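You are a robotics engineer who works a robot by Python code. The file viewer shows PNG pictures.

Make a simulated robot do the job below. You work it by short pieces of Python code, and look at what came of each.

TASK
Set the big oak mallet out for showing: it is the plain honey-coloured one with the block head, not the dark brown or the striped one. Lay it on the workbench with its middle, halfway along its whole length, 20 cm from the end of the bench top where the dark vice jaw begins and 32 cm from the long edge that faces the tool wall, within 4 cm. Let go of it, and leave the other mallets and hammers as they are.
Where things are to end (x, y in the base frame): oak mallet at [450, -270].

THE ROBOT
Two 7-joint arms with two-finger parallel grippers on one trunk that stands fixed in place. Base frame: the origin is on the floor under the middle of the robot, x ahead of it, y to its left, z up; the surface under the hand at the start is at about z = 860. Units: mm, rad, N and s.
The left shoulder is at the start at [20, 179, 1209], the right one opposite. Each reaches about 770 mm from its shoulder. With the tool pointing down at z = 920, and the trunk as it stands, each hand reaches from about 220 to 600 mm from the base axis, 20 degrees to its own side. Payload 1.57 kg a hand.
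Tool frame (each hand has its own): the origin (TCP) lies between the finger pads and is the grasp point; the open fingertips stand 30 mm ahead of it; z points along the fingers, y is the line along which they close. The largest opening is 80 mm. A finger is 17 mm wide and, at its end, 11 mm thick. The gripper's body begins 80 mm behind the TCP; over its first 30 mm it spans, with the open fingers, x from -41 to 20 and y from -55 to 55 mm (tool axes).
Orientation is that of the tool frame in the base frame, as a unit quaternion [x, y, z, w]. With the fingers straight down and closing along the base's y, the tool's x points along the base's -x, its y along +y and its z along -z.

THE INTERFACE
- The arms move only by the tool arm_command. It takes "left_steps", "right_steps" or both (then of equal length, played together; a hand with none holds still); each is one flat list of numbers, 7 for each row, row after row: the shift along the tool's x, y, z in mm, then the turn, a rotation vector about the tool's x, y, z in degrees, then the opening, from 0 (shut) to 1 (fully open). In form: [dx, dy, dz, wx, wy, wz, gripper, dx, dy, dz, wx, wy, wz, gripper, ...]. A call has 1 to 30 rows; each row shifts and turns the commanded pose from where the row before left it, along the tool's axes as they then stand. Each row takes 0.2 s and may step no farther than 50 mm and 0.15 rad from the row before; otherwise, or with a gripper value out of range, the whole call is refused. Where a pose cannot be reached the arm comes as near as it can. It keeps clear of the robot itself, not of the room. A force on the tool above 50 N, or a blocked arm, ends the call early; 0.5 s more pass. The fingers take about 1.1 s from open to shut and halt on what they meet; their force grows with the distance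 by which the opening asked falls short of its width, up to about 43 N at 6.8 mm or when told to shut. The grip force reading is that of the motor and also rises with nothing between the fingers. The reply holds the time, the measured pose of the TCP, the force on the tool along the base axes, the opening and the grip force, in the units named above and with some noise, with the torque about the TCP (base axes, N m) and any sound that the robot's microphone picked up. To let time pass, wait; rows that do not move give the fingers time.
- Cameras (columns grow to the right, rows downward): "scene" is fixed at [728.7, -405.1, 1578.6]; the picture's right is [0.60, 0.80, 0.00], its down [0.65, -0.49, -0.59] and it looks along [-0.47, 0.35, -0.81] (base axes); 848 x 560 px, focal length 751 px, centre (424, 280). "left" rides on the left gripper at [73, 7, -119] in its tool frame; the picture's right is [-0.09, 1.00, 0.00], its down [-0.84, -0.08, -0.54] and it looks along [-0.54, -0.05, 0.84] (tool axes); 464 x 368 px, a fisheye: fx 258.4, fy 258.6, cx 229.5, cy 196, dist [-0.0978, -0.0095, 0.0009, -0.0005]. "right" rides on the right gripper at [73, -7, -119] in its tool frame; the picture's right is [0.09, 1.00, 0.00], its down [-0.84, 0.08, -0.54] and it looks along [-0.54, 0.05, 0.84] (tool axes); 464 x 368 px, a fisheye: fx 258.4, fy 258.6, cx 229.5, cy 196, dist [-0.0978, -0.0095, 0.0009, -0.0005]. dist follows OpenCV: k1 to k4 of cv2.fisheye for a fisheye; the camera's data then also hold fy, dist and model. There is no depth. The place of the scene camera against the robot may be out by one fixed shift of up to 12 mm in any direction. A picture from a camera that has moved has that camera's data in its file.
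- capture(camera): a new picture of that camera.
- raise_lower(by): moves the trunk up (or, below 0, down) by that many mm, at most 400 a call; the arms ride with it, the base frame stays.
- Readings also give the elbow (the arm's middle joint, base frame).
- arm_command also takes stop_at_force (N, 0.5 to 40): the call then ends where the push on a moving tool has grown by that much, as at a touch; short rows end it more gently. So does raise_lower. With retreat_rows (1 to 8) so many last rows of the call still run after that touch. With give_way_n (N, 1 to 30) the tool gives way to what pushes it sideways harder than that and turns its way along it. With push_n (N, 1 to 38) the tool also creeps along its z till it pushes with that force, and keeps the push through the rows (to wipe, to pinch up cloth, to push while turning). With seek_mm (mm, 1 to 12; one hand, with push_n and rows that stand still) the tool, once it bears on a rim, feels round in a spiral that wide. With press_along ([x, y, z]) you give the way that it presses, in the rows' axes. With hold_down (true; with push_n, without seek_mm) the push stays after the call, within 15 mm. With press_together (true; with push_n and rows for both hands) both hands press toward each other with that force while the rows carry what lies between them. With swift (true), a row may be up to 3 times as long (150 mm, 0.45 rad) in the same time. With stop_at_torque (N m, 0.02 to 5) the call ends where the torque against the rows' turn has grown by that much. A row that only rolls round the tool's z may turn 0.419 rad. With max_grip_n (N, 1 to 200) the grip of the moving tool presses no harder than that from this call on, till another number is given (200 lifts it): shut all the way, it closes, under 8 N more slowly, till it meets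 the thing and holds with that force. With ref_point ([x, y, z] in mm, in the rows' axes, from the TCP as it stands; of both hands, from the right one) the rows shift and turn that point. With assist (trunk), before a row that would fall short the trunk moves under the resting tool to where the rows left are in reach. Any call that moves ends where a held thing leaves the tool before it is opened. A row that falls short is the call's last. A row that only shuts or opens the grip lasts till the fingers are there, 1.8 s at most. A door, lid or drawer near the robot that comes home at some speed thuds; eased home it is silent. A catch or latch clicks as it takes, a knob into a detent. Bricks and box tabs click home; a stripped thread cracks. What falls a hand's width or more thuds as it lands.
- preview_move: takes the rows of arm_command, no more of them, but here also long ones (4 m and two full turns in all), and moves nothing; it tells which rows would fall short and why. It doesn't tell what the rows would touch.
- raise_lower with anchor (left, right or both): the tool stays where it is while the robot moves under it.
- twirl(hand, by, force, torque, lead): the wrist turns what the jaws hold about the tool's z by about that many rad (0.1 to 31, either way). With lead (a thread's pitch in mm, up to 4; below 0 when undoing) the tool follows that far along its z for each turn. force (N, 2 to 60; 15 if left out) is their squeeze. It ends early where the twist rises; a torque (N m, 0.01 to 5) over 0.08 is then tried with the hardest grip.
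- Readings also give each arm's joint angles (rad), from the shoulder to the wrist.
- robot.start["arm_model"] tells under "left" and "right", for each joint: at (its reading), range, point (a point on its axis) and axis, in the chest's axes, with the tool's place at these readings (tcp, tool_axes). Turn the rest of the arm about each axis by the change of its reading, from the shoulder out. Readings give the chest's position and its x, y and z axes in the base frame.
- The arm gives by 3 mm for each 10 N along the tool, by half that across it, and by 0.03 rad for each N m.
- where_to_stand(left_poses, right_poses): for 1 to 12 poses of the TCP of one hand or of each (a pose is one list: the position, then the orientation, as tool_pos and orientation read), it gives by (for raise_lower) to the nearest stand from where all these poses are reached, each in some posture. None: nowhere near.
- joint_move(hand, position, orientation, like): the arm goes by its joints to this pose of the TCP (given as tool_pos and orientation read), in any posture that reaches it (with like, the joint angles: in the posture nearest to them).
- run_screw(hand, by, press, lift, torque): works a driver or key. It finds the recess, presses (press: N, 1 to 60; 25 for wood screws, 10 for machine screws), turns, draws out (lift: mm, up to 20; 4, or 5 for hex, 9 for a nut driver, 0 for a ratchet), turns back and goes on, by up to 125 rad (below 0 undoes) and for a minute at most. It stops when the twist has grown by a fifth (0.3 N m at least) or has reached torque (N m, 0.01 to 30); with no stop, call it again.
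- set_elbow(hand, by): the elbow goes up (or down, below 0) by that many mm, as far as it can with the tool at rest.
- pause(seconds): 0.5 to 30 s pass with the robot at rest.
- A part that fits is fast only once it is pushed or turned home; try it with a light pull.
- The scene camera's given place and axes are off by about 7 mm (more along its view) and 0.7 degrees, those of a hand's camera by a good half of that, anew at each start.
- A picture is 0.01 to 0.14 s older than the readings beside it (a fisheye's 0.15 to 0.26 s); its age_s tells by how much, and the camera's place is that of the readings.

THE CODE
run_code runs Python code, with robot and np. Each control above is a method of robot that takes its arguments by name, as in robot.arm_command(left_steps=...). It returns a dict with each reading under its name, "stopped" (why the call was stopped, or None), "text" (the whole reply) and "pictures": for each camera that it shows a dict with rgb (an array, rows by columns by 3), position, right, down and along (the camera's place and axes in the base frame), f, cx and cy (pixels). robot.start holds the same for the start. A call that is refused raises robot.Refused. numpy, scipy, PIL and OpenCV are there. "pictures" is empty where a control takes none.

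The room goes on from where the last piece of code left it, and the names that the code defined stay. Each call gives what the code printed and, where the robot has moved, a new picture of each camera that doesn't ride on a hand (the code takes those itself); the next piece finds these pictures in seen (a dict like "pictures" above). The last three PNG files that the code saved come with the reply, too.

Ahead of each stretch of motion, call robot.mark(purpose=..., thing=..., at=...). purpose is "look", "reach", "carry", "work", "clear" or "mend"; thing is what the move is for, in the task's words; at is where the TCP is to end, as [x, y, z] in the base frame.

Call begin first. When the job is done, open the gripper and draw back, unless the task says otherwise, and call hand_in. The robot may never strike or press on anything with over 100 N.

Request:
begin()

```text
The code runs in /workdir/runs/start0.
t: 0.0
left_tool_pos: [400.1, -19.9, 1066.6]
left_orientation: [-0.001, 1.0, 0.0, 0.0]
left_ft_force: [0.5, -0.6, -0.3]
left_moment: [0.02, -0.02, -0.01]
left_opening: 80.0
left_finger_force: 0.2
left_joint angles: [1.555, 0.25, -1.319, 1.576, 1.555, -1.817, 1.325]
left_elbow: [305.8, 226.0, 1209.4]
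right_tool_pos: [369.1, -355.8, 1114.3]
right_orientation: [-0.001, 1.0, -0.001, -0.001]
right_ft_force: [0.2, 0.2, 0.2]
right_moment: [0.02, 0.0, -0.01]
right_opening: 79.9
right_finger_force: 0.1
right_joint angles: [1.459, 1.229, -1.026, 1.723, -1.541, 2.011, -2.653]
right_elbow: [140.2, -442.0, 1208.2]
trunk travel left (down, up): [-262.0, 308.0]
chest position: [-1.3, -0.3, 1209.1]
chest axes: [[1.0, 0.0, 0.0], [0.0, 1.0, 0.0], [0.0, 0.0, 1.0]]
at 0 s; pictures: scene
```

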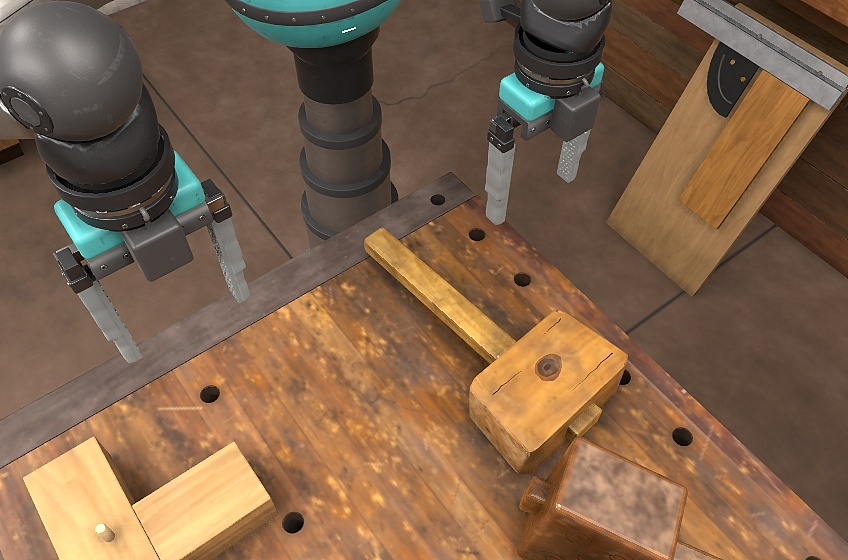

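```python
from PIL import Image
import cv2
print(robot.start.keys())
print({k:v for k,v in robot.start.items() if k not in('pictures','text')})
P={}
for c in ['scene','left','right']:
    r=robot.capture(camera=c)
    p=r['pictures'][c];P[c]=p
    print(c,{k:v for k,v in p.items() if k!='rgb'})
    im=Image.fromarray(p['rgb']); im=im.resize((im.width*2,im.height*2),Image.LANCZOS); im.save(f'{c}0.png')
```

```text
dict_keys(['stopped', 'text', 't', 'left_tool_pos', 'left_orientation', 'left_ft_force', 'left_moment', 'left_opening', 'left_finger_force', 'left_joint angles', 'left_elbow', 'right_tool_pos', 'right_orientation', 'right_ft_force', 'right_moment', 'right_opening', 'right_finger_force', 'right_joint angles', 'right_elbow', 'trunk travel left (down, up)', 'chest position', 'chest axes', 'pictures', 'arm_model'])
{'stopped': None, 't': 0.0, 'left_tool_pos': [400.1, -19.9, 1066.6], 'left_orientation': [-0.001, 1.0, 0.0, 0.0], 'left_ft_force': [0.5, -0.6, -0.3], 'left_moment': [0.02, -0.02, -0.01], 'left_opening': 80.0, 'left_finger_force': 0.2, 'left_joint angles': [1.555, 0.25, -1.319, 1.576, 1.555, -1.817, 1.325], 'left_elbow': [305.8, 226.0, 1209.4], 'right_tool_pos': [369.1, -355.8, 1114.3], 'right_orientation': [-0.001, 1.0, -0.001, -0.001], 'right_ft_force': [0.2, 0.2, 0.2], 'right_moment': [0.02, 0.0, -0.01], 'right_opening': 79.9, 'right_finger_force': 0.1, 'right_joint angles': [1.459, 1.229, -1.026, 1.723, -1.541, 2.011, -2.653], 'right_elbow': [140.2, -442.0, 1208.2], 'trunk travel left (down, up)': [-262.0, 308.0], 'chest position': [-1.3, -0.3, 1209.1], 'chest axes': [[1.0, 0.0, 0.0], [0.0, 1.0, 0.0], [0.0, 0.0, 1.0]], 'arm_model': {'left': {'at': [1.55439, 0.24993, -1.32034, 1.57638, 1.55596, -1.81724, 1.32418], 'range': [[-1.15192, 2.96706], [-0.40143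, 2.56563], [-2.56563, 2.56563], [0.03491, 2.51327], [-2.86234, 2.86234], [-2.00713, 2.00713], [-3.00197, 3.00197]], 'point': [[20.0, 113.2, 0.0], [20.0, 179.2, 0.0], [104.6, 200.8, -1.4], [309.0, 224.7, 2.3], [357.0, 150.7, 22.9], [400.5, -21.2, 67.5], [400.5, -21.2, 12.5]], 'axis': [[0.0, -1.0, 0.0], [0.0163, 0.0, 0.9999], [-0.9688, -0.2473, 0.0158], [0.0455, -0.2402, -0.9697], [-0.2383, 0.94, -0.244], [-0.9694, -0.2457, 0.0001], [0.0001, 0.0, 1.0]], 'slides': [False, False, False, False, False, False, False], 'tcp': [400.5, -21.2, -142.5], 'tool_axes': [[-1.0, -0.0017, 0.0001], [-0.0017, 1.0, 0.0], [-0.0001, 0.0, -1.0]]}, 'right': {'at': [1.4584, 1.22871, -1.02625, 1.72229, -1.5413, 2.00992, -2.65238], 'range': [[-1.15192, 2.96706], [-0.40143, 2.56563], [-2.56563, 2.56563], [0.03491, 2.51327], [-2.86234, 2.86234], [-2.00713, 2.00713], [-3.00197, 3.00197]], 'point': [[20.0, -113.2, 0.0], [20.0, -179.2, 0.0], [49.1, -261.5, -3.3], [141.4, -445.4, 1.1], [223.1, -433.9, 38.4], [369.1, -356.1, 116.1], [369.1, -356.1, 61.1]], 'axis': [[0.0, -1.0, 0.0], [-0.1121, 0.0, -0.9937], [0.3333, -0.9421, -0.0376], [-0.389, -0.1738, 0.9047], [0.7987, 0.4258, 0.4252], [-0.4704, 0.8825, -0.0002], [0.0001, -0.0002, -1.0]], 'slides': [False, False, False, False, False, False, False], 'tcp': [369.1, -356.1, -93.9], 'tool_axes': [[-1.0, -0.0005, -0.0001], [-0.0005, 1.0, -0.0002], [0.0001, -0.0002, -1.0]]}}}
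scene {'position': array([ 728.7, -405.1, 1578.6]), 'right': array([0.6043, 0.7967, 0.    ]), 'down': array([ 0.6461, -0.4901, -0.5852]), 'along': array([-0.4662,  0.3537, -0.8109]), 'f': 751.4, 'cx': 424.0, 'cy': 280.0, 'age_s': 0.065}
left {'position': array([ 326.7,  -14.3, 1185.4]), 'right': array([9.030e-02, 9.959e-01, 1.000e-04]), 'down': array([ 0.8366, -0.0759,  0.5425]), 'along': array([ 0.5403, -0.0489, -0.84  ]), 'f': 258.4, 'cx': 229.5, 'cy': 196.0, 'fy': 258.6, 'dist': array([-0.0978, -0.0095,  0.0009, -0.0005]), 'model': 'fisheye', 'age_s': 0.183}
right {'position': array([ 295.8, -362.1, 1233.6]), 'right': array([-9.390e-02,  9.956e-01, -2.000e-04]), 'down': array([0.8369, 0.079 , 0.5416]), 'along': array([ 0.5393,  0.0508, -0.8406]), 'f': 258.4, 'cx': 229.5, 'cy': 196.0, 'fy': 258.6, 'dist': array([-0.0978, -0.0095,  0.0009, -0.0005]), 'model': 'fisheye', 'age_s': 0.237}
at 0 s; pictures: scene0.png, left0.png, right0.png
```

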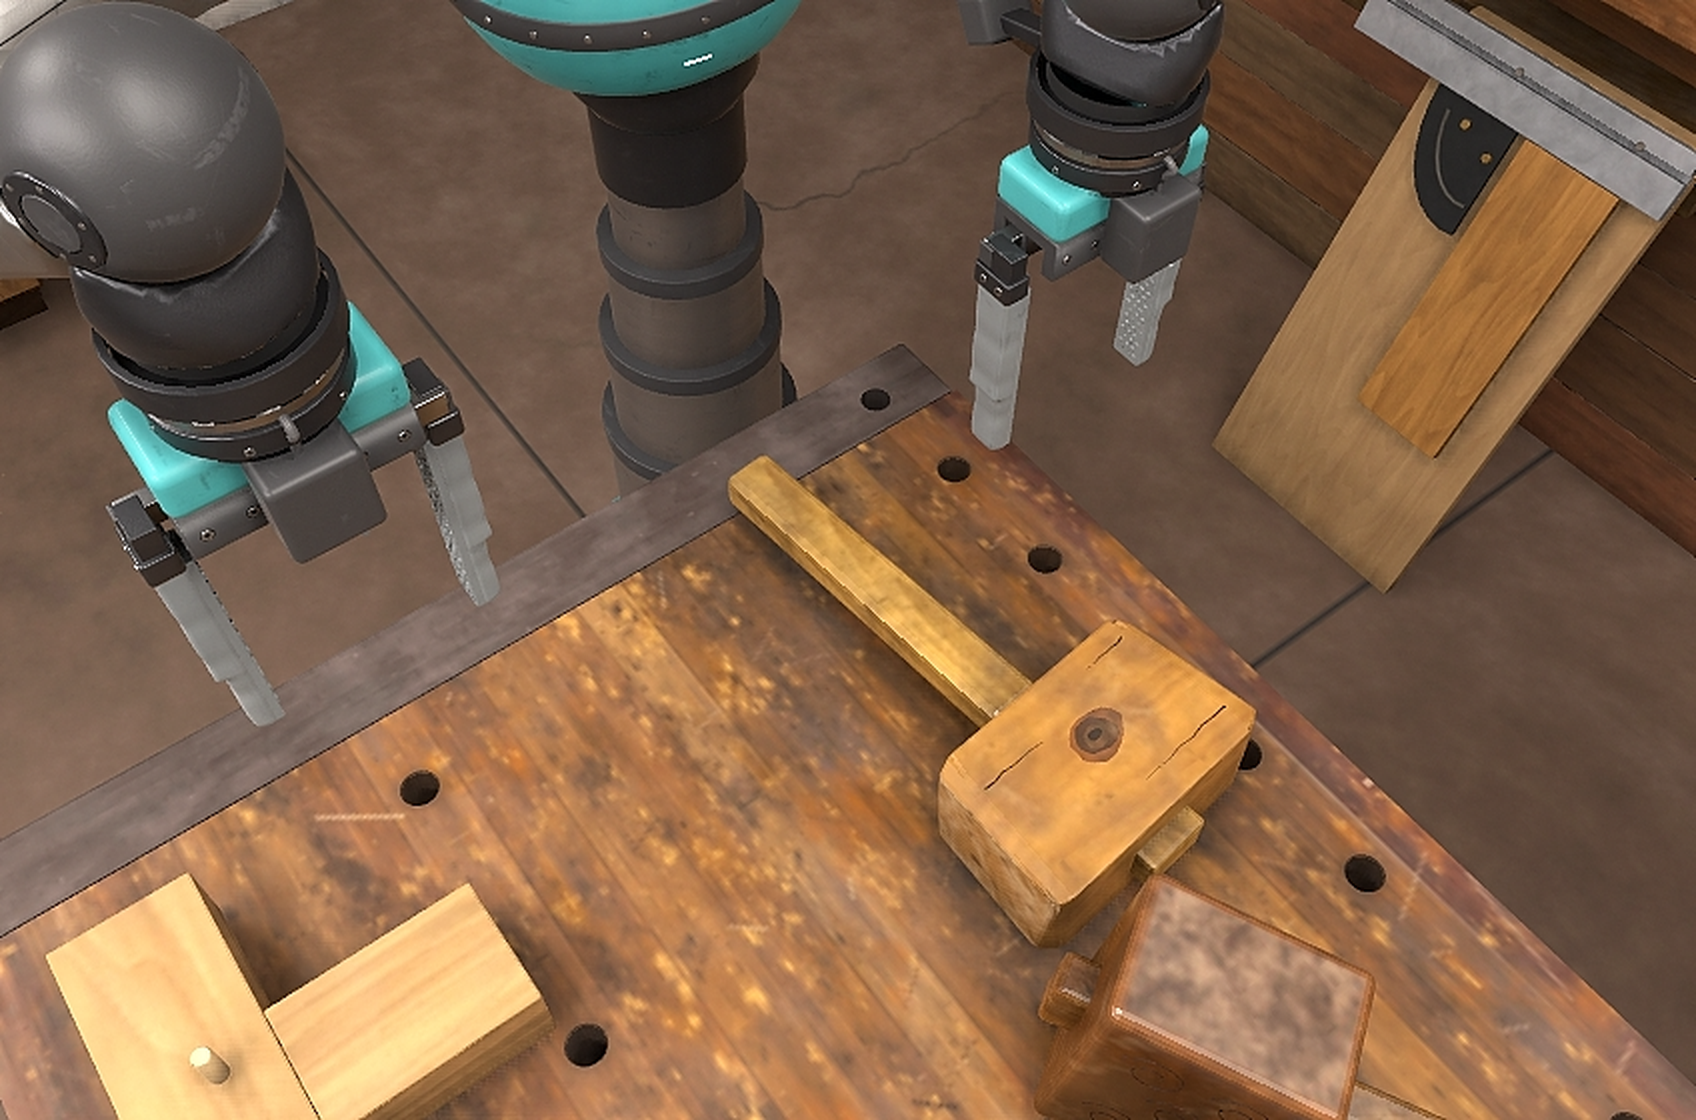

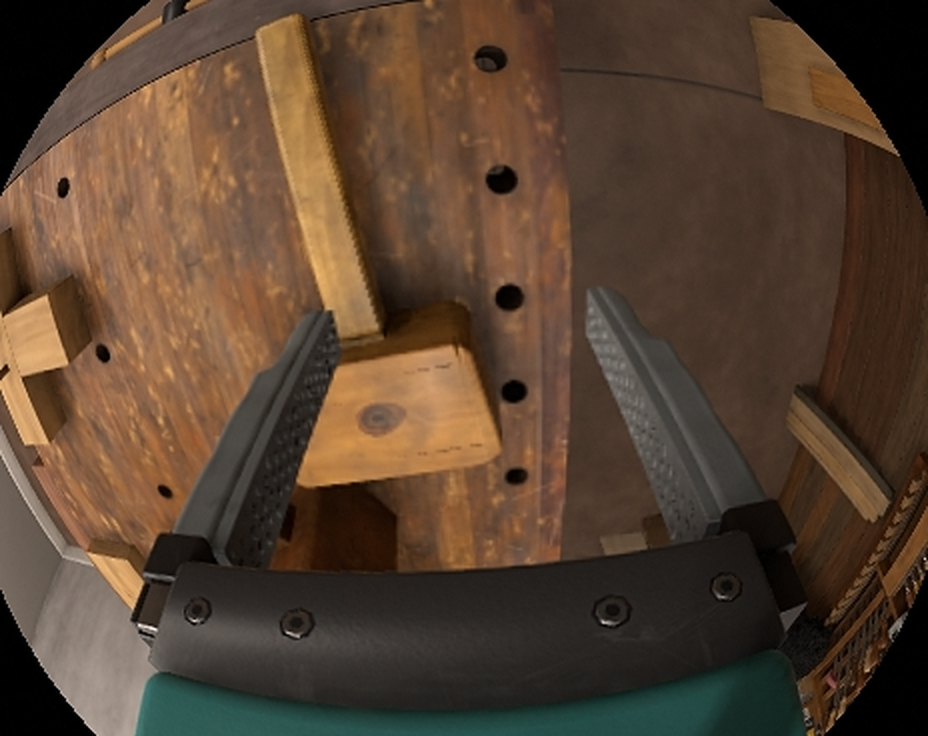

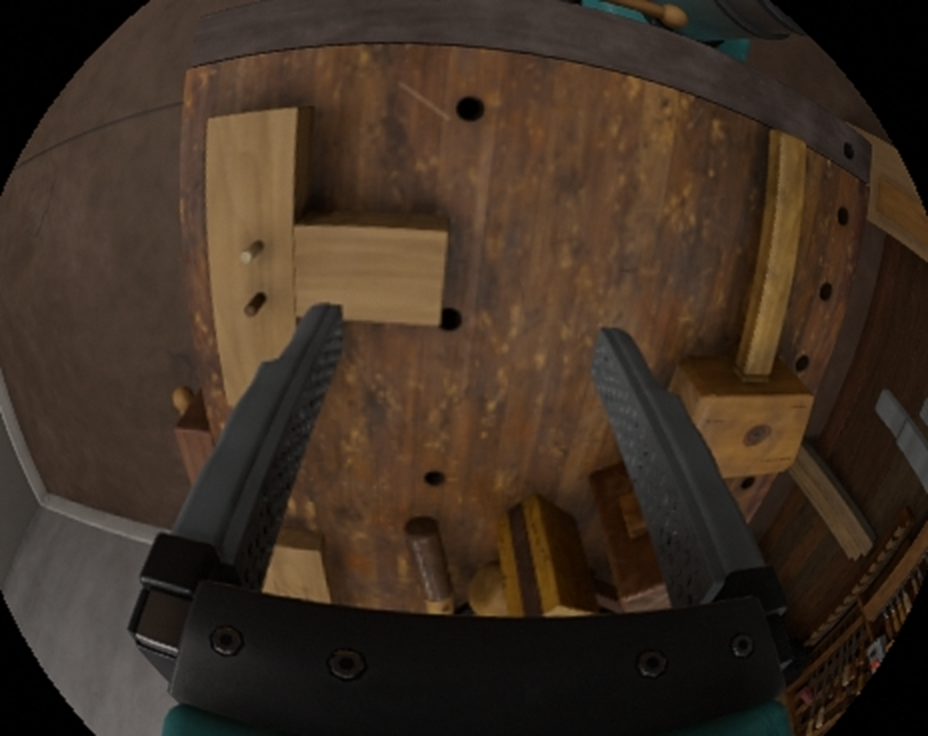

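```python
def ray(p,u,v):
    if p.get('model')=='fisheye':
        K=np.array([[p['f'],0,p['cx']],[0,p['fy'],p['cy']],[0,0,1.]])
        xy=cv2.fisheye.undistortPoints(np.array([[[u,v]]],float),K,np.array(p['dist'],float))[0,0]
    else: xy=((u-p['cx'])/p['f'],(v-p['cy'])/p['f'])
    d=np.array(p['right'])*xy[0]+np.array(p['down'])*xy[1]+np.array(p['along'])
    return np.array(p['position'],float),d/np.linalg.norm(d)
def onz(p,u,v,z):
    o,d=ray(p,u,v);return o+d*(z-o[2])/d[2]
def tri(*obs):
    A=np.zeros((3,3));b=np.zeros(3);R=[]
    for p,u,v in obs:
        o,d=ray(p,u,v);M=np.eye(3)-np.outer(d,d);A+=M;b+=M@o;R.append((o,M))
    x=np.linalg.solve(A,b);return x.round(1),[round(float(np.linalg.norm(M@(x-o))),1) for o,M in R]
def proj(p,X):
    d=np.array(X,float)-p['position'];c=np.array([d@p['right'],d@p['down'],d@p['along']])
    if p.get('model')=='fisheye':
        r=np.hypot(c[0],c[1]);th=np.arctan2(r,c[2]);k=p['dist'];td=th*(1+k[0]*th**2+k[1]*th**4+k[2]*th**6+k[3]*th**8)
        return np.array([p['cx']+p['f']*td*c[0]/r,p['cy']+p['fy']*td*c[1]/r])
    return np.array([p['cx']+p['f']*c[0]/c[2],p['cy']+p['f']*c[1]/c[2]])
np.set_printoptions(suppress=True,precision=3)
S,L,R=P['scene'],P['left'],P['right']
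print('knot',tri((S,548,367),(L,188.5,208.5),(R,379,217.5)))
print('hole a',tri((S,209.5,394),(L,31.5,93.5),(R,235,54)))
print('hole b',tri((S,293,522.5),(L,51.5,176.5),(R,225,159.5)))
print('hole c',tri((S,477,234.5),(L,245,29),(R,421.5,108)))
print('hole d',tri((S,522,279.5),(L,250.5,89.5),(R,412.5,145.5)))
def crop(p,box,s,name,g=1.0):
    im=Image.fromarray((255*(p['rgb']/255.)**g).astype(np.uint8)).crop(box);im=im.resize((im.width*s,im.height*s),Image.BICUBIC);im.save(name)
crop(S,(340,200,700,520),4,'a.png');crop(L,(100,0,300,300),4,'b.png',.8);crop(R,(290,30,450,300),5,'c.png',.7)
for n,uv in dict(jaw1=(0,468),jaw2=(475,196),jawo=(451,172),e1=(628,333),e2=(848,546)).items(): print(n,onz(S,*uv,860))
```

```text
knot (array([509.5, -81.9, 927.6]), [5.7, 2.6, 6.3])
hole a (array([ 295.5, -358.7,  857.1]), [4.8, 0.9, 4.8])
hole b (array([ 467. , -358.6,  856.9]), [5.7, 1.4, 5.8])
hole c (array([296.5,   7.1, 861.6]), [5.7, 2.2, 4.6])
hole d (array([381.2,   7.1, 859.1]), [5.3, 2.0, 4.7])
jaw1 [ 244.132 -569.103  860.   ]
jaw2 [249.223  40.785 860.   ]
jawo [197.403  42.57  860.   ]
e1 [512.352  46.402 860.   ]
e2 [801.768  39.418 860.   ]
at 0 s; pictures: a.png, b.png, c.png
```

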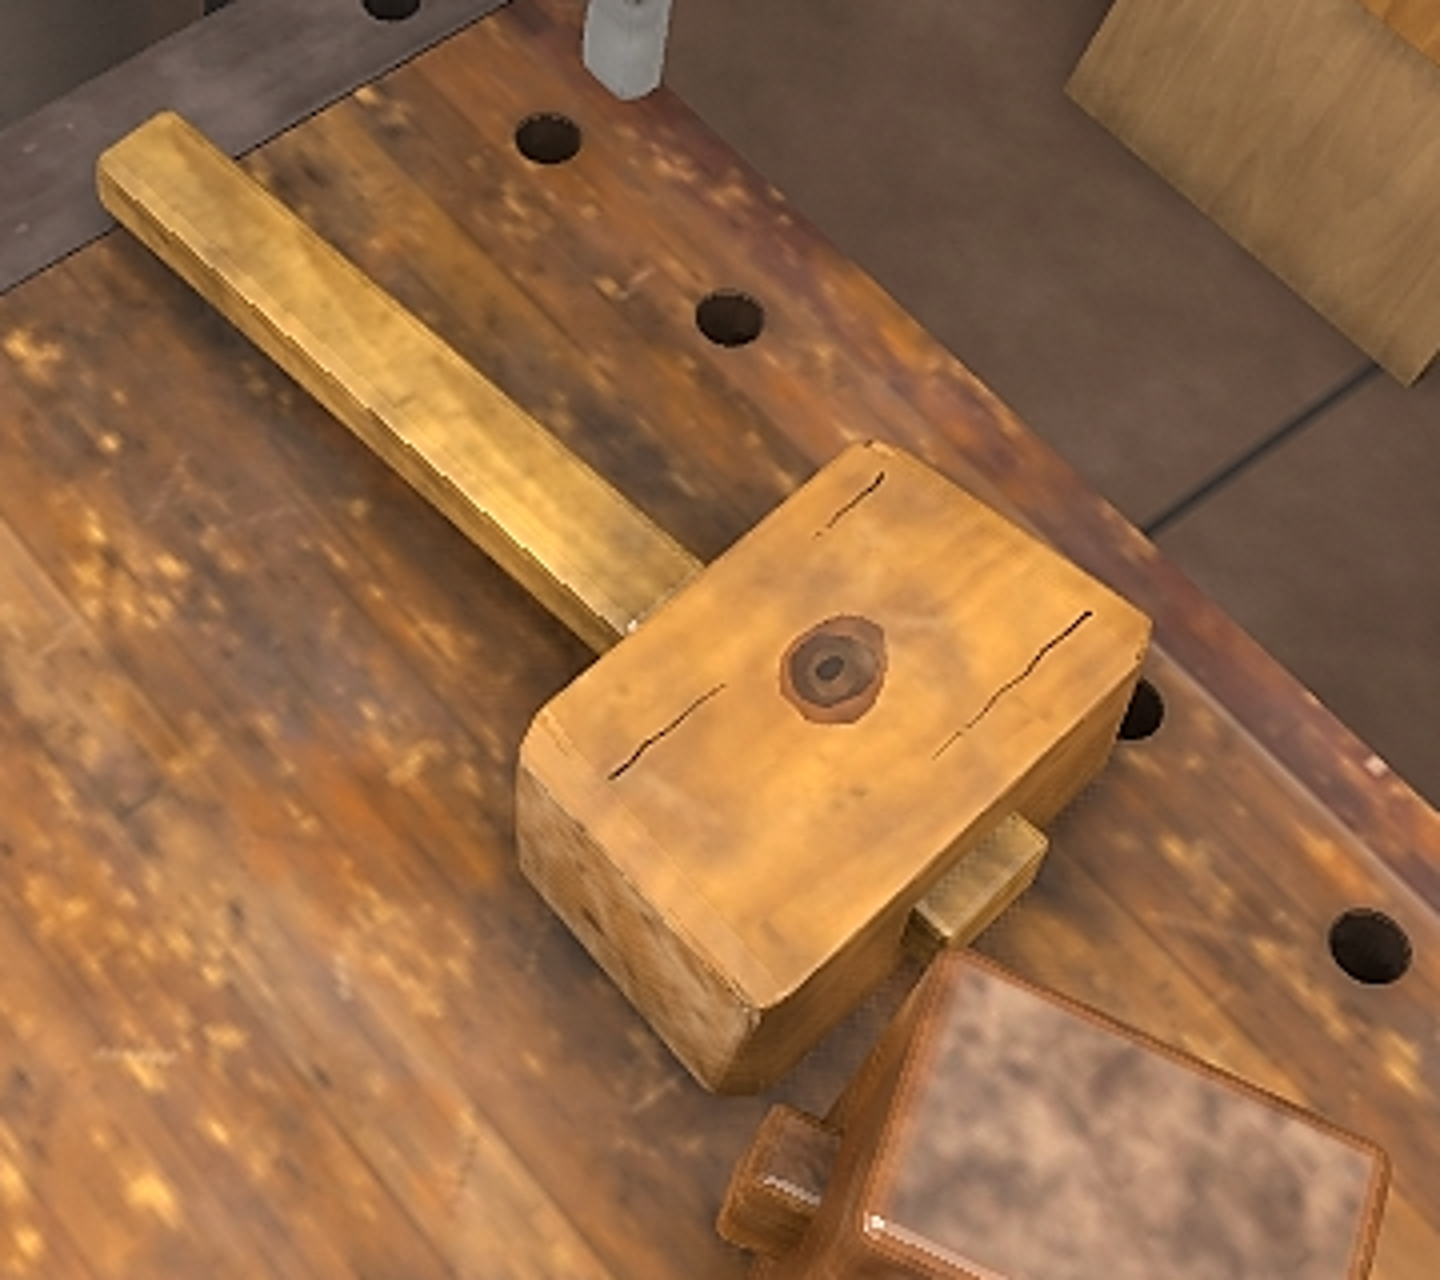

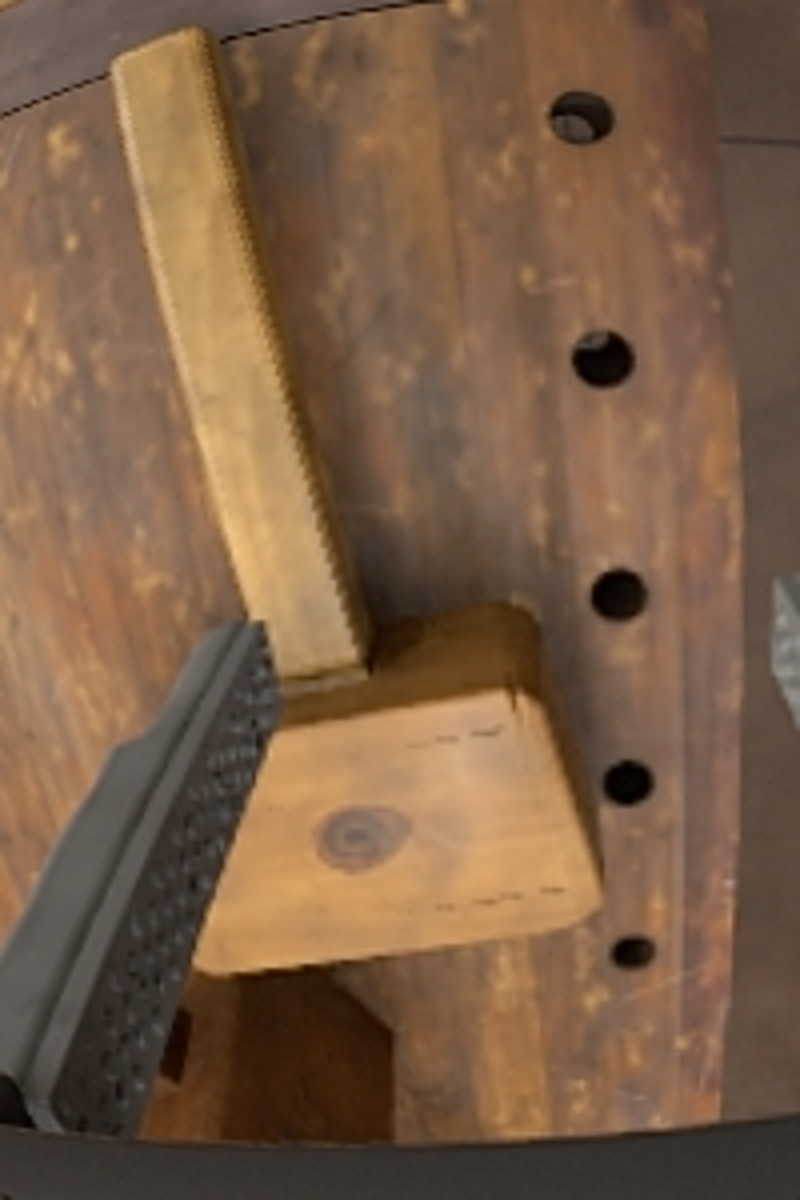

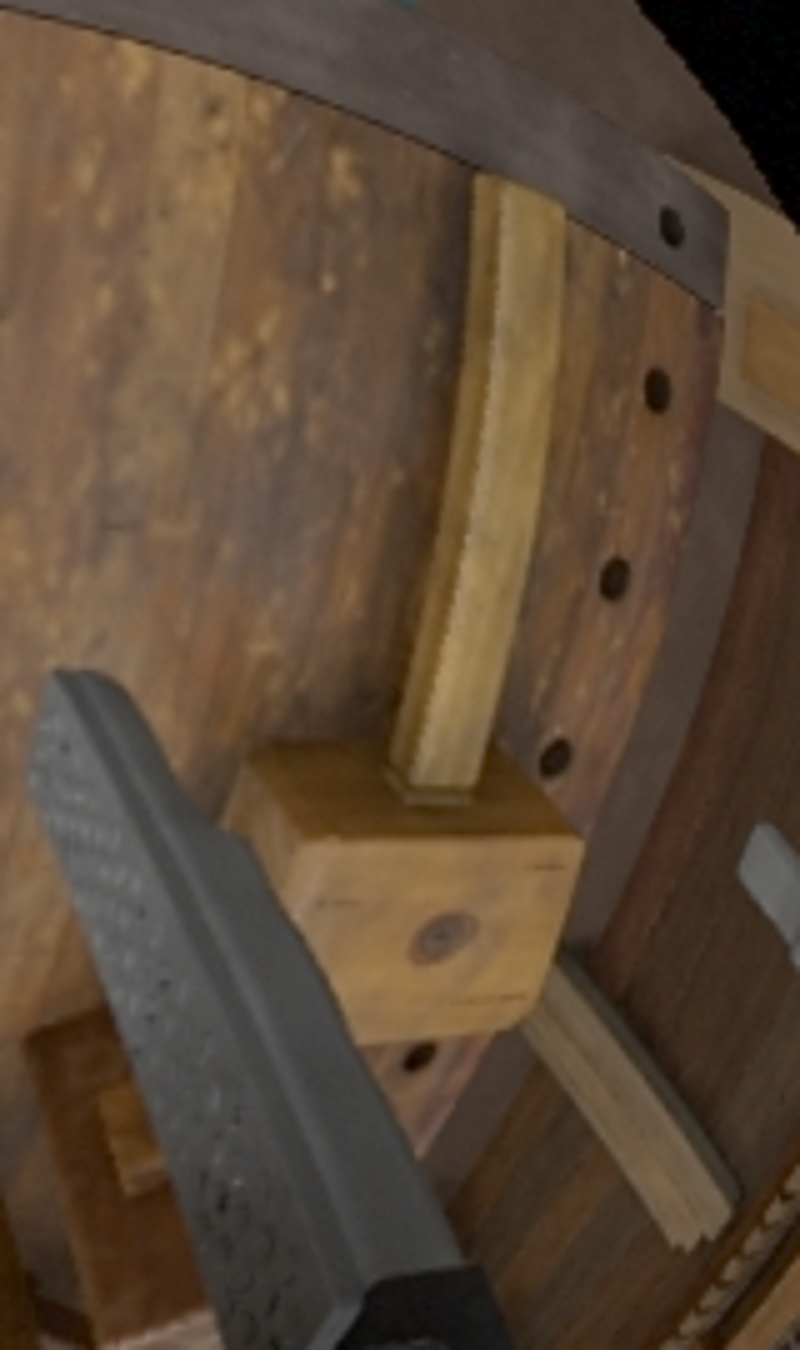

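```python
from scipy.optimize import least_squares
from scipy.spatial.transform import Rotation as Rot
a=lambda x,y:(340+x/4,200+y/4)
b=lambda x,y:(100+x/4,y/4)
c=lambda x,y:(290+x/5,30+y/5)
obs={
'knot':dict(S=a(829,667),L=b(352,836),R=c(438,938)),
'ha':dict(S=(209.7,394),L=(31.7,93.7),R=(235,54.2)),
'hb':dict(S=(293,522.5),L=(51.5,176.7),R=(225,159.5)),
'hc':dict(S=a(548,138),L=b(581,118),R=c(657,390)),
'hd':dict(S=a(729,318),L=b(603,358),R=c(614,579)),
'he':dict(L=b(619,594),R=c(554,758)),
'hg':dict(S=a(1370,946),L=b(632,952),R=c(418,1056)),
'hj':dict(S=(437.7,199.7),R=c(672,228)),
'hk':dict(L=(82.7,245.5),R=(217.3,239.2)),
'endR':dict(S=a(105,160),L=b(116,64),R=c(503,181)),
'endL':dict(S=a(170,112),L=b(196,27),R=c(562,205)),
'neckL':dict(S=a(697,565),L=b(362,667),R=c(476,786)),
'neckR':dict(S=a(630,622),R=c(413,786)),
'crack1':dict(S=a(883,475),L=b(503,732),R=c(565,866)),
'crack2':dict(S=a(1090,612),L=b(566,889),R=c(524,995)),
'blk1':dict(S=(234.5,442),L=(36,139),R=(223.5,115.5)),
}
obs['blk1'].pop('L')
obs['blk2']=dict(S=(271,498),R=(220,162.5))
C0=dict(S=S,L=L,R=R)
def adj(p,x):
    q=dict(p);Rm=Rot.from_rotvec(x[3:]).as_matrix()
    q['position']=p['position']+x[:3]
    for k in('right','down','along'):q[k]=Rm@p[k]
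    return q
names=list(obs)
X0=np.array([tri(*[(C0[k],*uv) for k,uv in obs[n].items()])[0] for n in names])
# finger tips seen in scene
tips=[([400.1,-19.9-45.5,1036.6],(496,220.5)),([400.1,-19.9+45.5,1036.6],(567,178.5)),([369.1,-355.8-45.5,1084.3],(133,357.5)),([369.1,-355.8+45.5,1084.3],(241,297.5))]
def res(x):
    C={k:adj(C0[k],x[6*i:6*i+6]) for i,k in enumerate('SLR')};X=x[18:].reshape(-1,3);r=[]
    for n,Xn in zip(names,X):
        for k,uv in obs[n].items(): r+=list((proj(C[k],Xn)-uv)/0.7)
    hz=[X[i,2] for i,n in enumerate(names) if n[0]=='h'];r+=list((np.array(hz)-np.mean(hz))/0.5);r.append((np.mean(hz)-860)/4)
    for Xt,uv in tips: r+=list((proj(C['S'],Xt)-uv)/3)
    r+=list(x[0:3]/8)+list(x[3:6]/.01)+list(x[6:9]/3)+list(x[9:12]/.005)+list(x[12:15]/3)+list(x[15:18]/.005)
    return np.array(r)
sol=least_squares(res,np.r_[np.zeros(18),X0.ravel()],x_scale='jac')
print(sol.cost,sol.x[:18].reshape(3,6))
for n,Xn in zip(names,sol.x[18:].reshape(-1,3)):print(n,Xn.round(1))
CA={k:adj(C0[k],sol.x[6*i:6*i+6]) for i,k in enumerate('SLR')};Sa=CA['S']
for Xt,uv in tips:print(proj(S,Xt),proj(Sa,Xt),uv)
zt=sol.x[18+2]
for n,uv in dict(h1=a(535,715),h2=a(870,438),h3=a(1152,620),h4=a(760,1012)).items():print(n,onz(Sa,*uv,zt-2))
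for n,uv in dict(t1=a(1048,840),t2=a(948,938)).items():print(n,onz(Sa,*uv,905))
for n,uv in dict(jaw1=(0,468),jaw2=(475,196),e1=(628,333),e2=(848,546)).items(): print(n,onz(Sa,*uv,860))
for n,uv in dict(d1=a(950,950),d2=a(865,1225),d3=a(1390,1155)).items(): print(n,onz(Sa,*uv,980),onz(Sa,*uv,1000))
for n,uv in dict(striped=(268,248),striped2=(250,258),striped3=(287,258),dark=(295,238),ham=(210,259)).items(): print(n,onz(CA['R'],*uv,860),onz(CA['R'],*uv,900))
```

```text
15.022791229751027 [[-0.114  6.039 -2.468  0.005  0.002  0.005]
 [ 0.081  0.656  1.984 -0.    -0.004 -0.001]
 [-0.867 -1.132 -1.066 -0.003 -0.001 -0.001]]
knot [509.4 -81.7 929.4]
ha [ 296.3 -356.3  860.4]
hb [ 466.6 -356.2  860.3]
hc [296.3   9.2 860.4]
hd [381.2   8.8 860.4]
he [464.8   8.4 860.4]
hg [629.6   8.4 860.3]
hj [221.9   6.  860.5]
hk [ 635.8 -356.5  860.4]
endR [ 252.2 -123.3  903.5]
endL [248.8 -97.4 904.2]
neckL [459.9 -75.6 907.3]
neckR [ 462.5 -103.2  908.4]
crack1 [475.9 -31.6 929.1]
crack2 [536.5 -17.5 927.9]
blk1 [ 382.5 -363.8  903.5]
blk2 [ 451.5 -363.3  904.4]
[499.963 215.051] [496.348 220.24 ] (496, 220.5)
[569.8   172.877] [566.978 178.213] (567, 178.5)
[141.437 352.612] [133.185 357.027] (133, 357.5)
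[247.036 293.062] [240.385 297.528] (241, 297.5)
h1 [ 475.924 -146.548  927.404]
h2 [464.963 -25.536 927.404]
h3 [547.268  -6.541 927.404]
h4 [ 566.343 -153.771  927.404]
t1 [569.566 -58.833 905.   ]
t2 [573.695 -96.531 905.   ]
jaw1 [ 244.986 -561.51   860.   ]
jaw2 [244.864  48.309 860.   ]
e1 [508.374  54.991 860.   ]
e2 [797.848  49.133 860.   ]
d1 [ 593.263 -131.913  980.   ] [ 597.803 -140.876 1000.   ]
d2 [ 626.255 -187.026  980.   ] [ 629.688 -194.14  1000.   ]
d3 [679.868 -91.221 980.   ] [ 681.502 -101.549 1000.   ]
striped [ 652.381 -252.224  860.   ] [ 614.    -264.144  900.   ]
striped2 [ 684.551 -284.676  860.   ] [ 642.717 -293.111  900.   ]
striped3 [ 680.48  -204.219  860.   ] [ 639.083 -221.292  900.   ]
dark [ 621.705 -201.942  860.   ] [ 586.618 -219.26   900.   ]
ham [ 695.772 -368.131  860.   ] [ 652.733 -367.605  900.   ]
at 0 s; pictures: none, as the robot has not moved
```

```python
crop(R,(190,215,350,315),8,'c.png',.55);crop(S,(480,410,720,560),6,'a.png',.8);crop(L,(120,225,220,295),10,'b.png',.5)
```

```text
at 0 s; pictures: c.png, a.png, b.png
```

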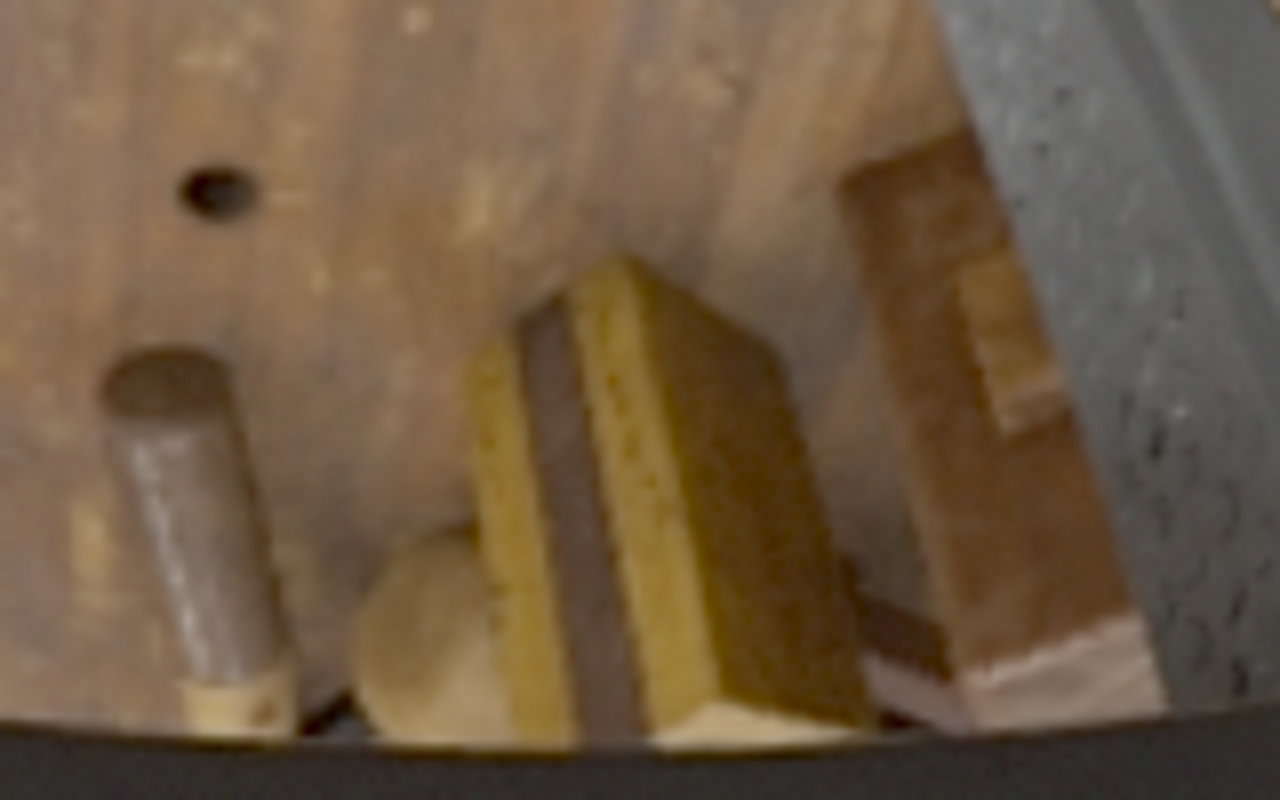

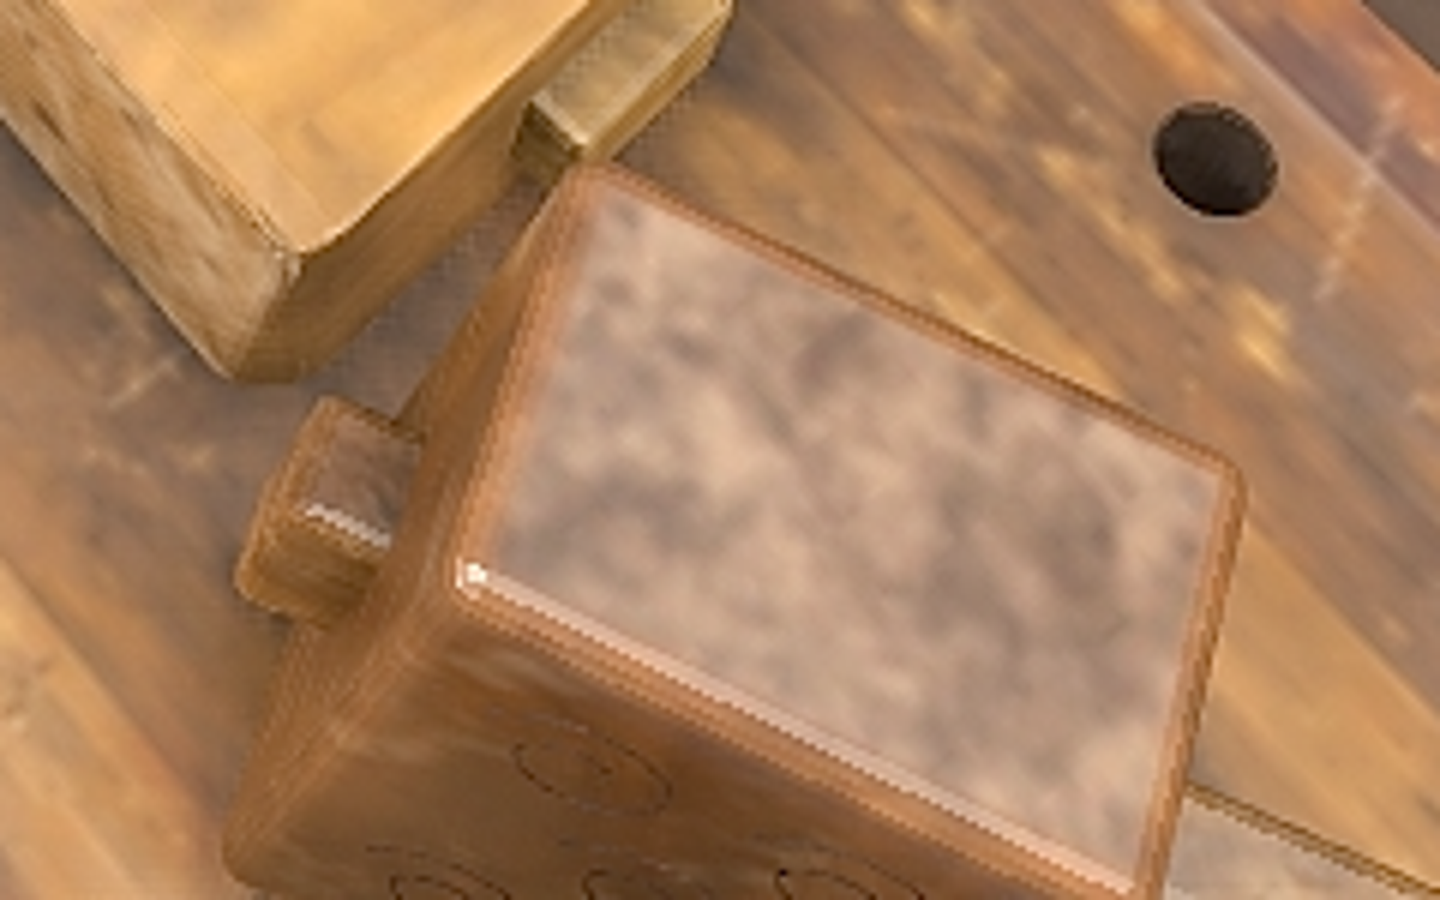

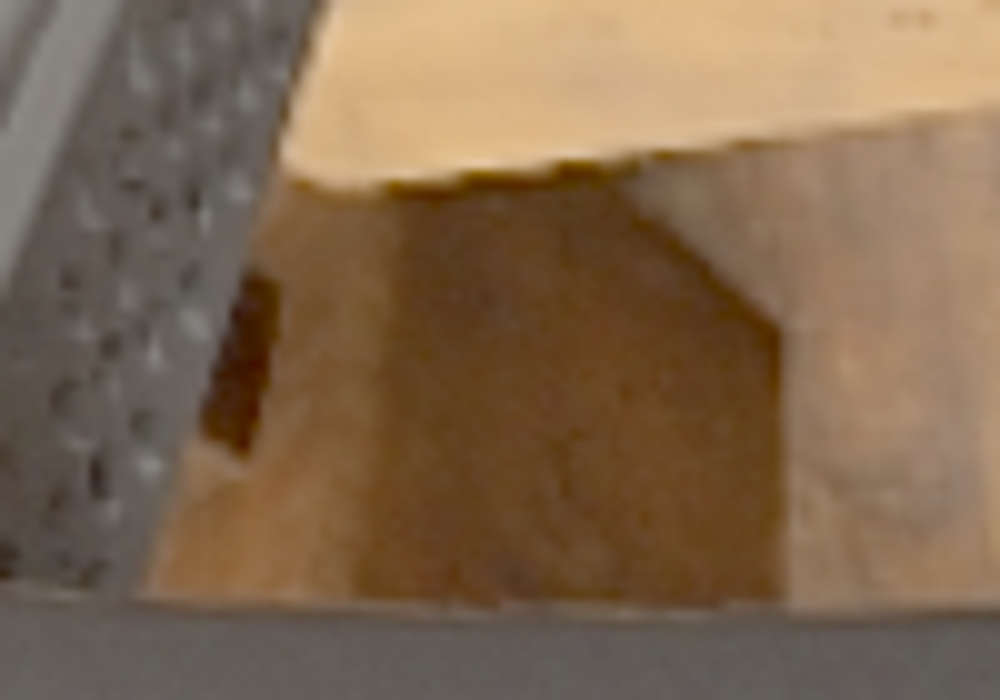

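```python
a2=lambda x,y:(480+x/6,410+y/6);c2=lambda x,y:(190+x/8,215+y/8);Ra=CA['R'];La=CA['L']
print('dark top corner',tri((Sa,*a2(462,580)),(Ra,*c2(960,685))))
print('dark bottom corner',tri((Sa,*a2(225,865)),(Ra,*c2(838,185))))
print('dark tenon top',tri((Sa,*a2(295,512)),(Ra,*c2(1000,408))))
print('dark tenon bot',tri((Sa,*a2(237,585)),(Ra,*c2(958,265))))
print('tenon other',onz(Sa,*a2(325,398),945),'top other',onz(Sa,*a2(590,162),995))
for uv in [(620,255),(470,355),(775,340)]:print('striped',onz(Ra,*c2(*uv),860))
for z in (980,1000):print(onz(Ra,*c2(720,702),z))
# helpers
def Rdown(yaw): return Rot.from_euler('z',yaw,degrees=True)*Rot.from_quat([0,1,0,0])
def rows(p0,R0,poses):
    out=[];p=np.array(p0,float);Rc=R0
    for q,Rq,g in poses:
        out+=list(Rc.inv().apply(np.array(q)-p))+list(np.degrees((Rc.inv()*Rq).as_rotvec()))+[float(g)];p=np.array(q,float);Rc=Rq
    return [float(v) for v in out]
def bez(pts,t):
    pts=[np.array(p,float) for p in pts]
    while len(pts)>1: pts=[(1-t)*u+t*v for u,v in zip(pts,pts[1:])]
    return pts[0]
ss=lambda t:(lambda t:t*t*(3-2*t))(min(1,max(0,t)))
def slerp(A,B,t):return A*Rot.from_rotvec((A.inv()*B).as_rotvec()*t)
q=list(Rdown(5.7).as_quat())
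print(robot.where_to_stand(right_poses=[[451,-90,897]+q,[480,-266,897]+q,[451,-90,990]+q])['text'])
print(robot.where_to_stand(left_poses=[[451,-90,897]+q,[480,-266,897]+q,[451,-90,990]+q])['text'])
```

```text
dark top corner (array([ 631.9, -197.6, 1008.7]), [0.5, 0.5])
dark bottom corner (array([ 618. , -204.9,  864.5]), [0.5, 0.5])
dark tenon top (array([ 601.1, -189.3,  955.4]), [0.9, 0.9])
dark tenon bot (array([ 596.3, -190.9,  915.5]), [0.2, 0.2])
tenon other [ 589.122 -171.908  945.   ] top other [ 596.758 -137.77   995.   ]
striped [ 649.248 -253.89   860.   ]
striped [ 689.024 -286.679  860.   ]
striped [ 678.916 -204.907  860.   ]
[ 678.28  -235.946  980.   ]
[ 647.92  -246.027 1000.   ]
by: -100.0
by: None
at 0 s; pictures: scene
```

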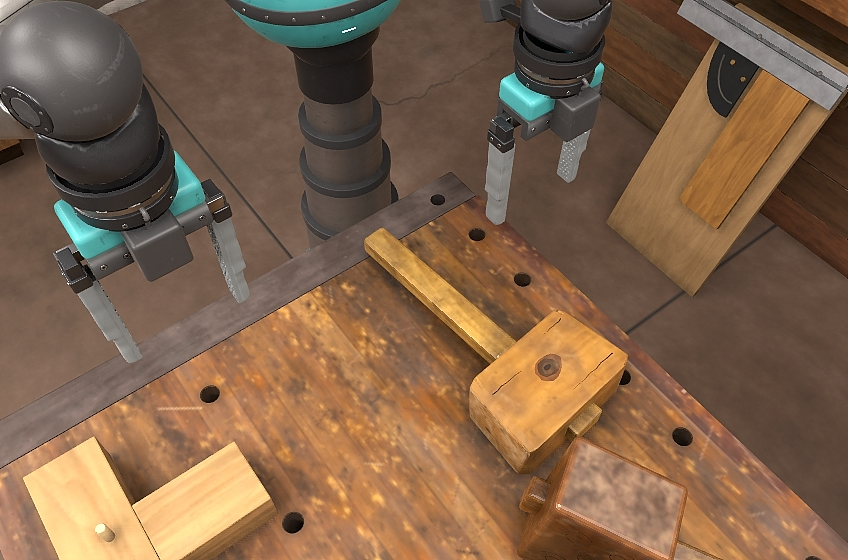

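```python
st=robot.start
pR=np.array(st['right_tool_pos']);RR=Rot.from_quat(st['right_orientation'])
pL=np.array(st['left_tool_pos']);RL=Rot.from_quat(st['left_orientation'])
G=np.array([451,-90.4,897.]);RG=Rdown(5.7)
pre=G+[-4,-0.4,85]
N=14
pr=[(bez([pR,[420,-250,1100],[445,-91,1075],pre],ss(i/N)),slerp(RR,RG,ss(i/N)),1) for i in range(1,N+1)]
pl=[(pL+(np.array([385,140,1075])-pL)*ss(i/9),RL,1) for i in range(1,N+1)]
rr=rows(pR,RR,pr);rl=rows(pL,RL,pl)
print(np.linalg.norm(np.reshape(rr,(-1,7))[:,:3],axis=1))
print(robot.preview_move(right_steps=rr,left_steps=rl)['text'])
ext=[(G,RG,1),(G+[-25,-3,55],RG,1),([450,-270,950],Rdown(-16),1),([486,-281,930],Rdown(-16),1),([486,-281,895],Rdown(-16),1),([470,-281,1030],Rdown(-16),1)]
print(robot.preview_move(right_steps=rows(pR,RR,pr+ext),left_steps=rows(pL,RL,pl+[pl[-1]]*len(ext)))['text'])
```

```text
[ 5.196 14.781 23.247 30.363 35.582 38.31  38.221 35.497 30.919 25.668
 20.741 16.159 10.908  4.027]
every row is in reach
every row is in reach
at 0 s; pictures: scene
```

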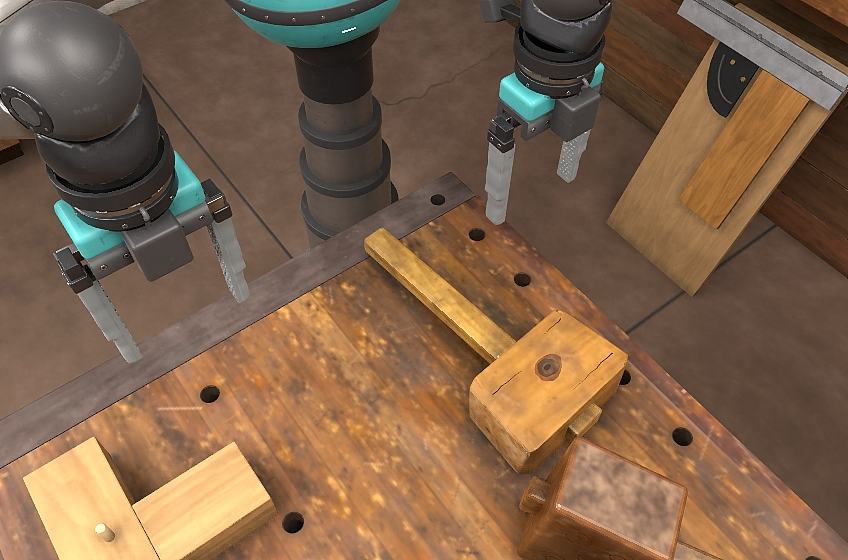

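```python
robot.mark(purpose="reach",thing="oak mallet",at=[float(v) for v in G])
r=robot.arm_command(right_steps=rr,left_steps=rl);print(r['text'])
R1=robot.capture(camera='right')['pictures']['right']
crop(R1,(80,40,400,300),4,'c.png',.7)
for X in [(459.9,-75.6,907.3),(462.5,-103.2,908.4),(509.4,-81.7,929.4)]:print((proj(R1,X)-[80,40])*4)
```

```text
t: 3.2
left_tool_pos: [385.0, 137.2, 1074.1]
left_orientation: [-0.001, 1.0, 0.0, 0.0]
left_ft_force: [0.4, -0.2, 0.5]
left_moment: [-0.02, -0.01, 0.0]
left_opening: 80.0
left_finger_force: 0.0
left_joint angles: [1.634, 0.775, -1.391, 1.887, 1.684, -1.768, 1.127]
left_elbow: [248.6, 364.4, 1225.4]
right_tool_pos: [447.9, -91.9, 983.8]
right_orientation: [-0.048, 0.999, 0.001, -0.001]
right_ft_force: [0.2, 0.5, -1.2]
right_moment: [0.0, 0.0, 0.02]
right_opening: 79.9
right_finger_force: 0.0
right_joint angles: [1.471, 0.543, -1.48, 1.564, -1.655, 1.611, -2.222]
right_elbow: [285.7, -303.2, 1187.6]
left joints allow a turn about the tool's z of: [4.014, -1.92]
right joints allow a turn about the tool's z of: [5.236, -0.698]
trunk travel left (down, up): [-262.0, 308.0]
chest position: [-1.3, -0.3, 1209.5]
chest axes: [[1.0, 0.0, 0.0], [0.0, 1.0, 0.0], [0.0, 0.0, 1.0]]
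[657.35  473.745]
[523.388 464.757]
[584.425 722.107]
at 3 s; pictures: scene, c.png
```

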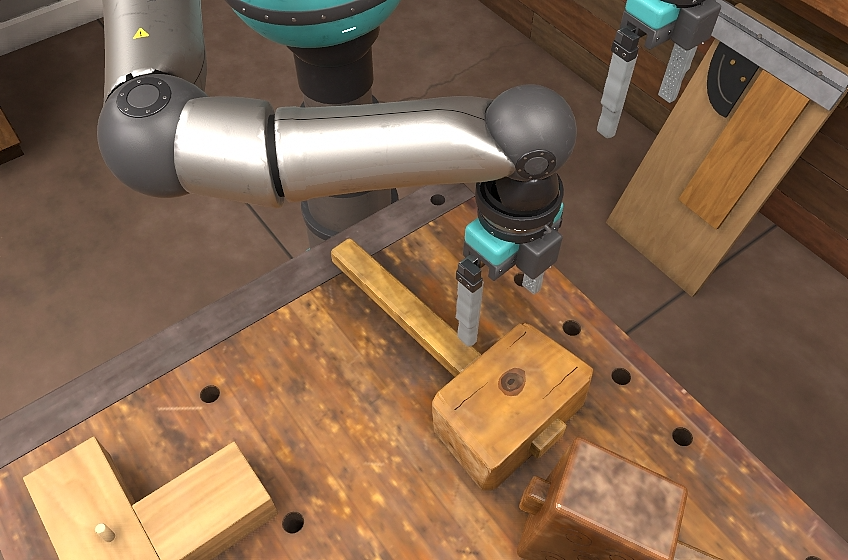

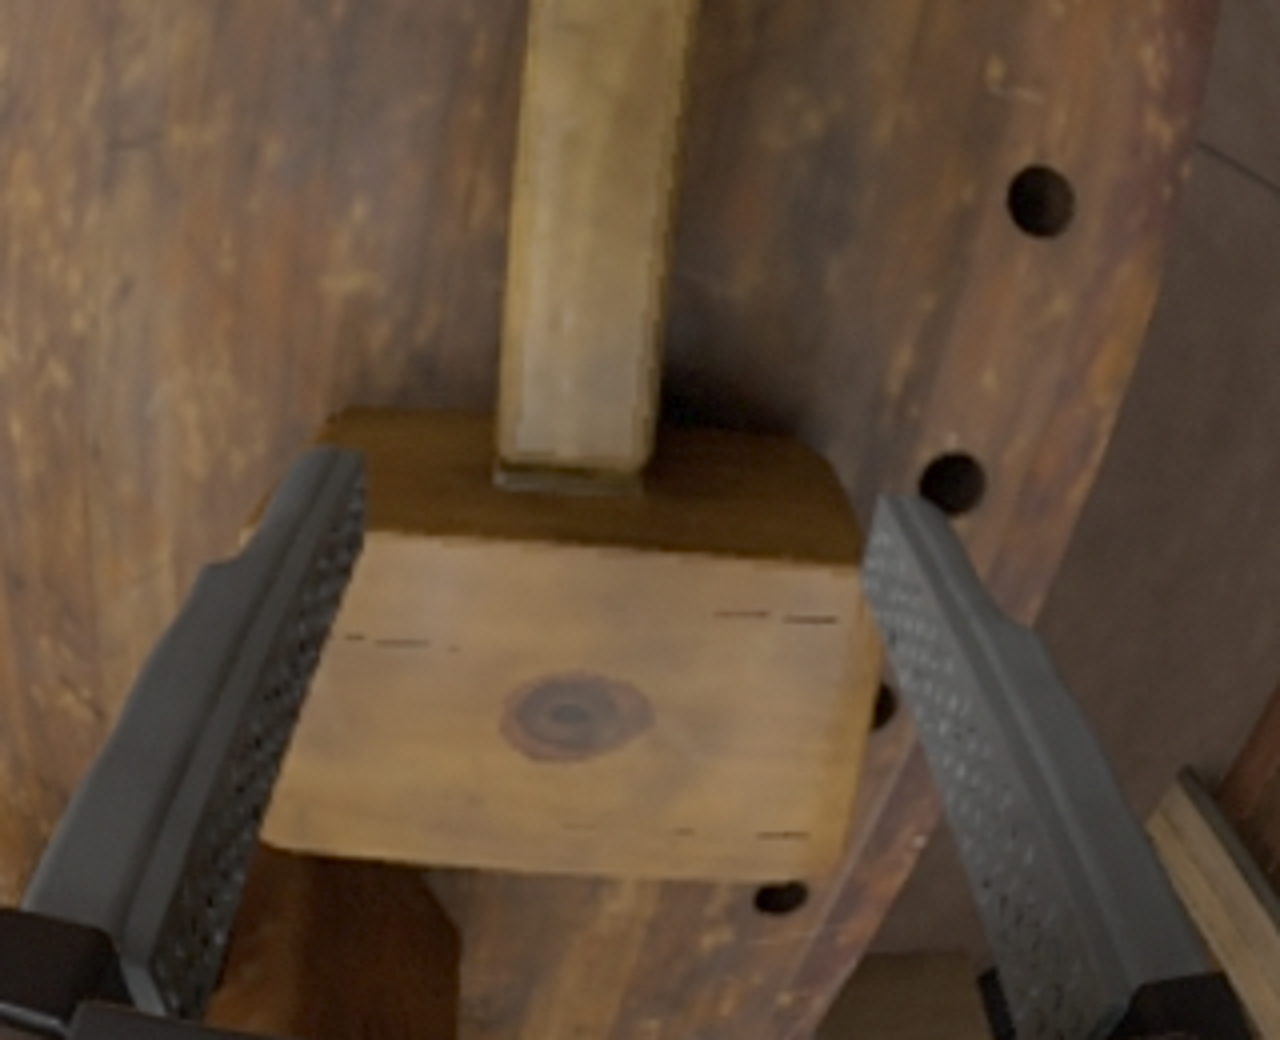

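```python
r2=robot.capture(camera='right');R2=r2['pictures']['right'];print(r2['text'])
S2=robot.capture(camera='scene')['pictures']['scene']
L2=robot.capture(camera='left')['pictures']['left']
crop(R2,(80,0,400,300),4,'c.png',.7);crop(S2,(300,200,660,520),4,'a.png');crop(L2,(0,0,300,300),4,'b.png',.8)
for X in [(381.2,8.8,860.4),(464.8,8.4,860.4),(629.6,8.4,860.4)]:print((proj(R2,X)-[80,0])*4)
```

```text
taken
[1033.36   353.952]
[945.687 638.298]
[ 776.213 1058.256]
at 3 s; pictures: c.png, a.png, b.png
```

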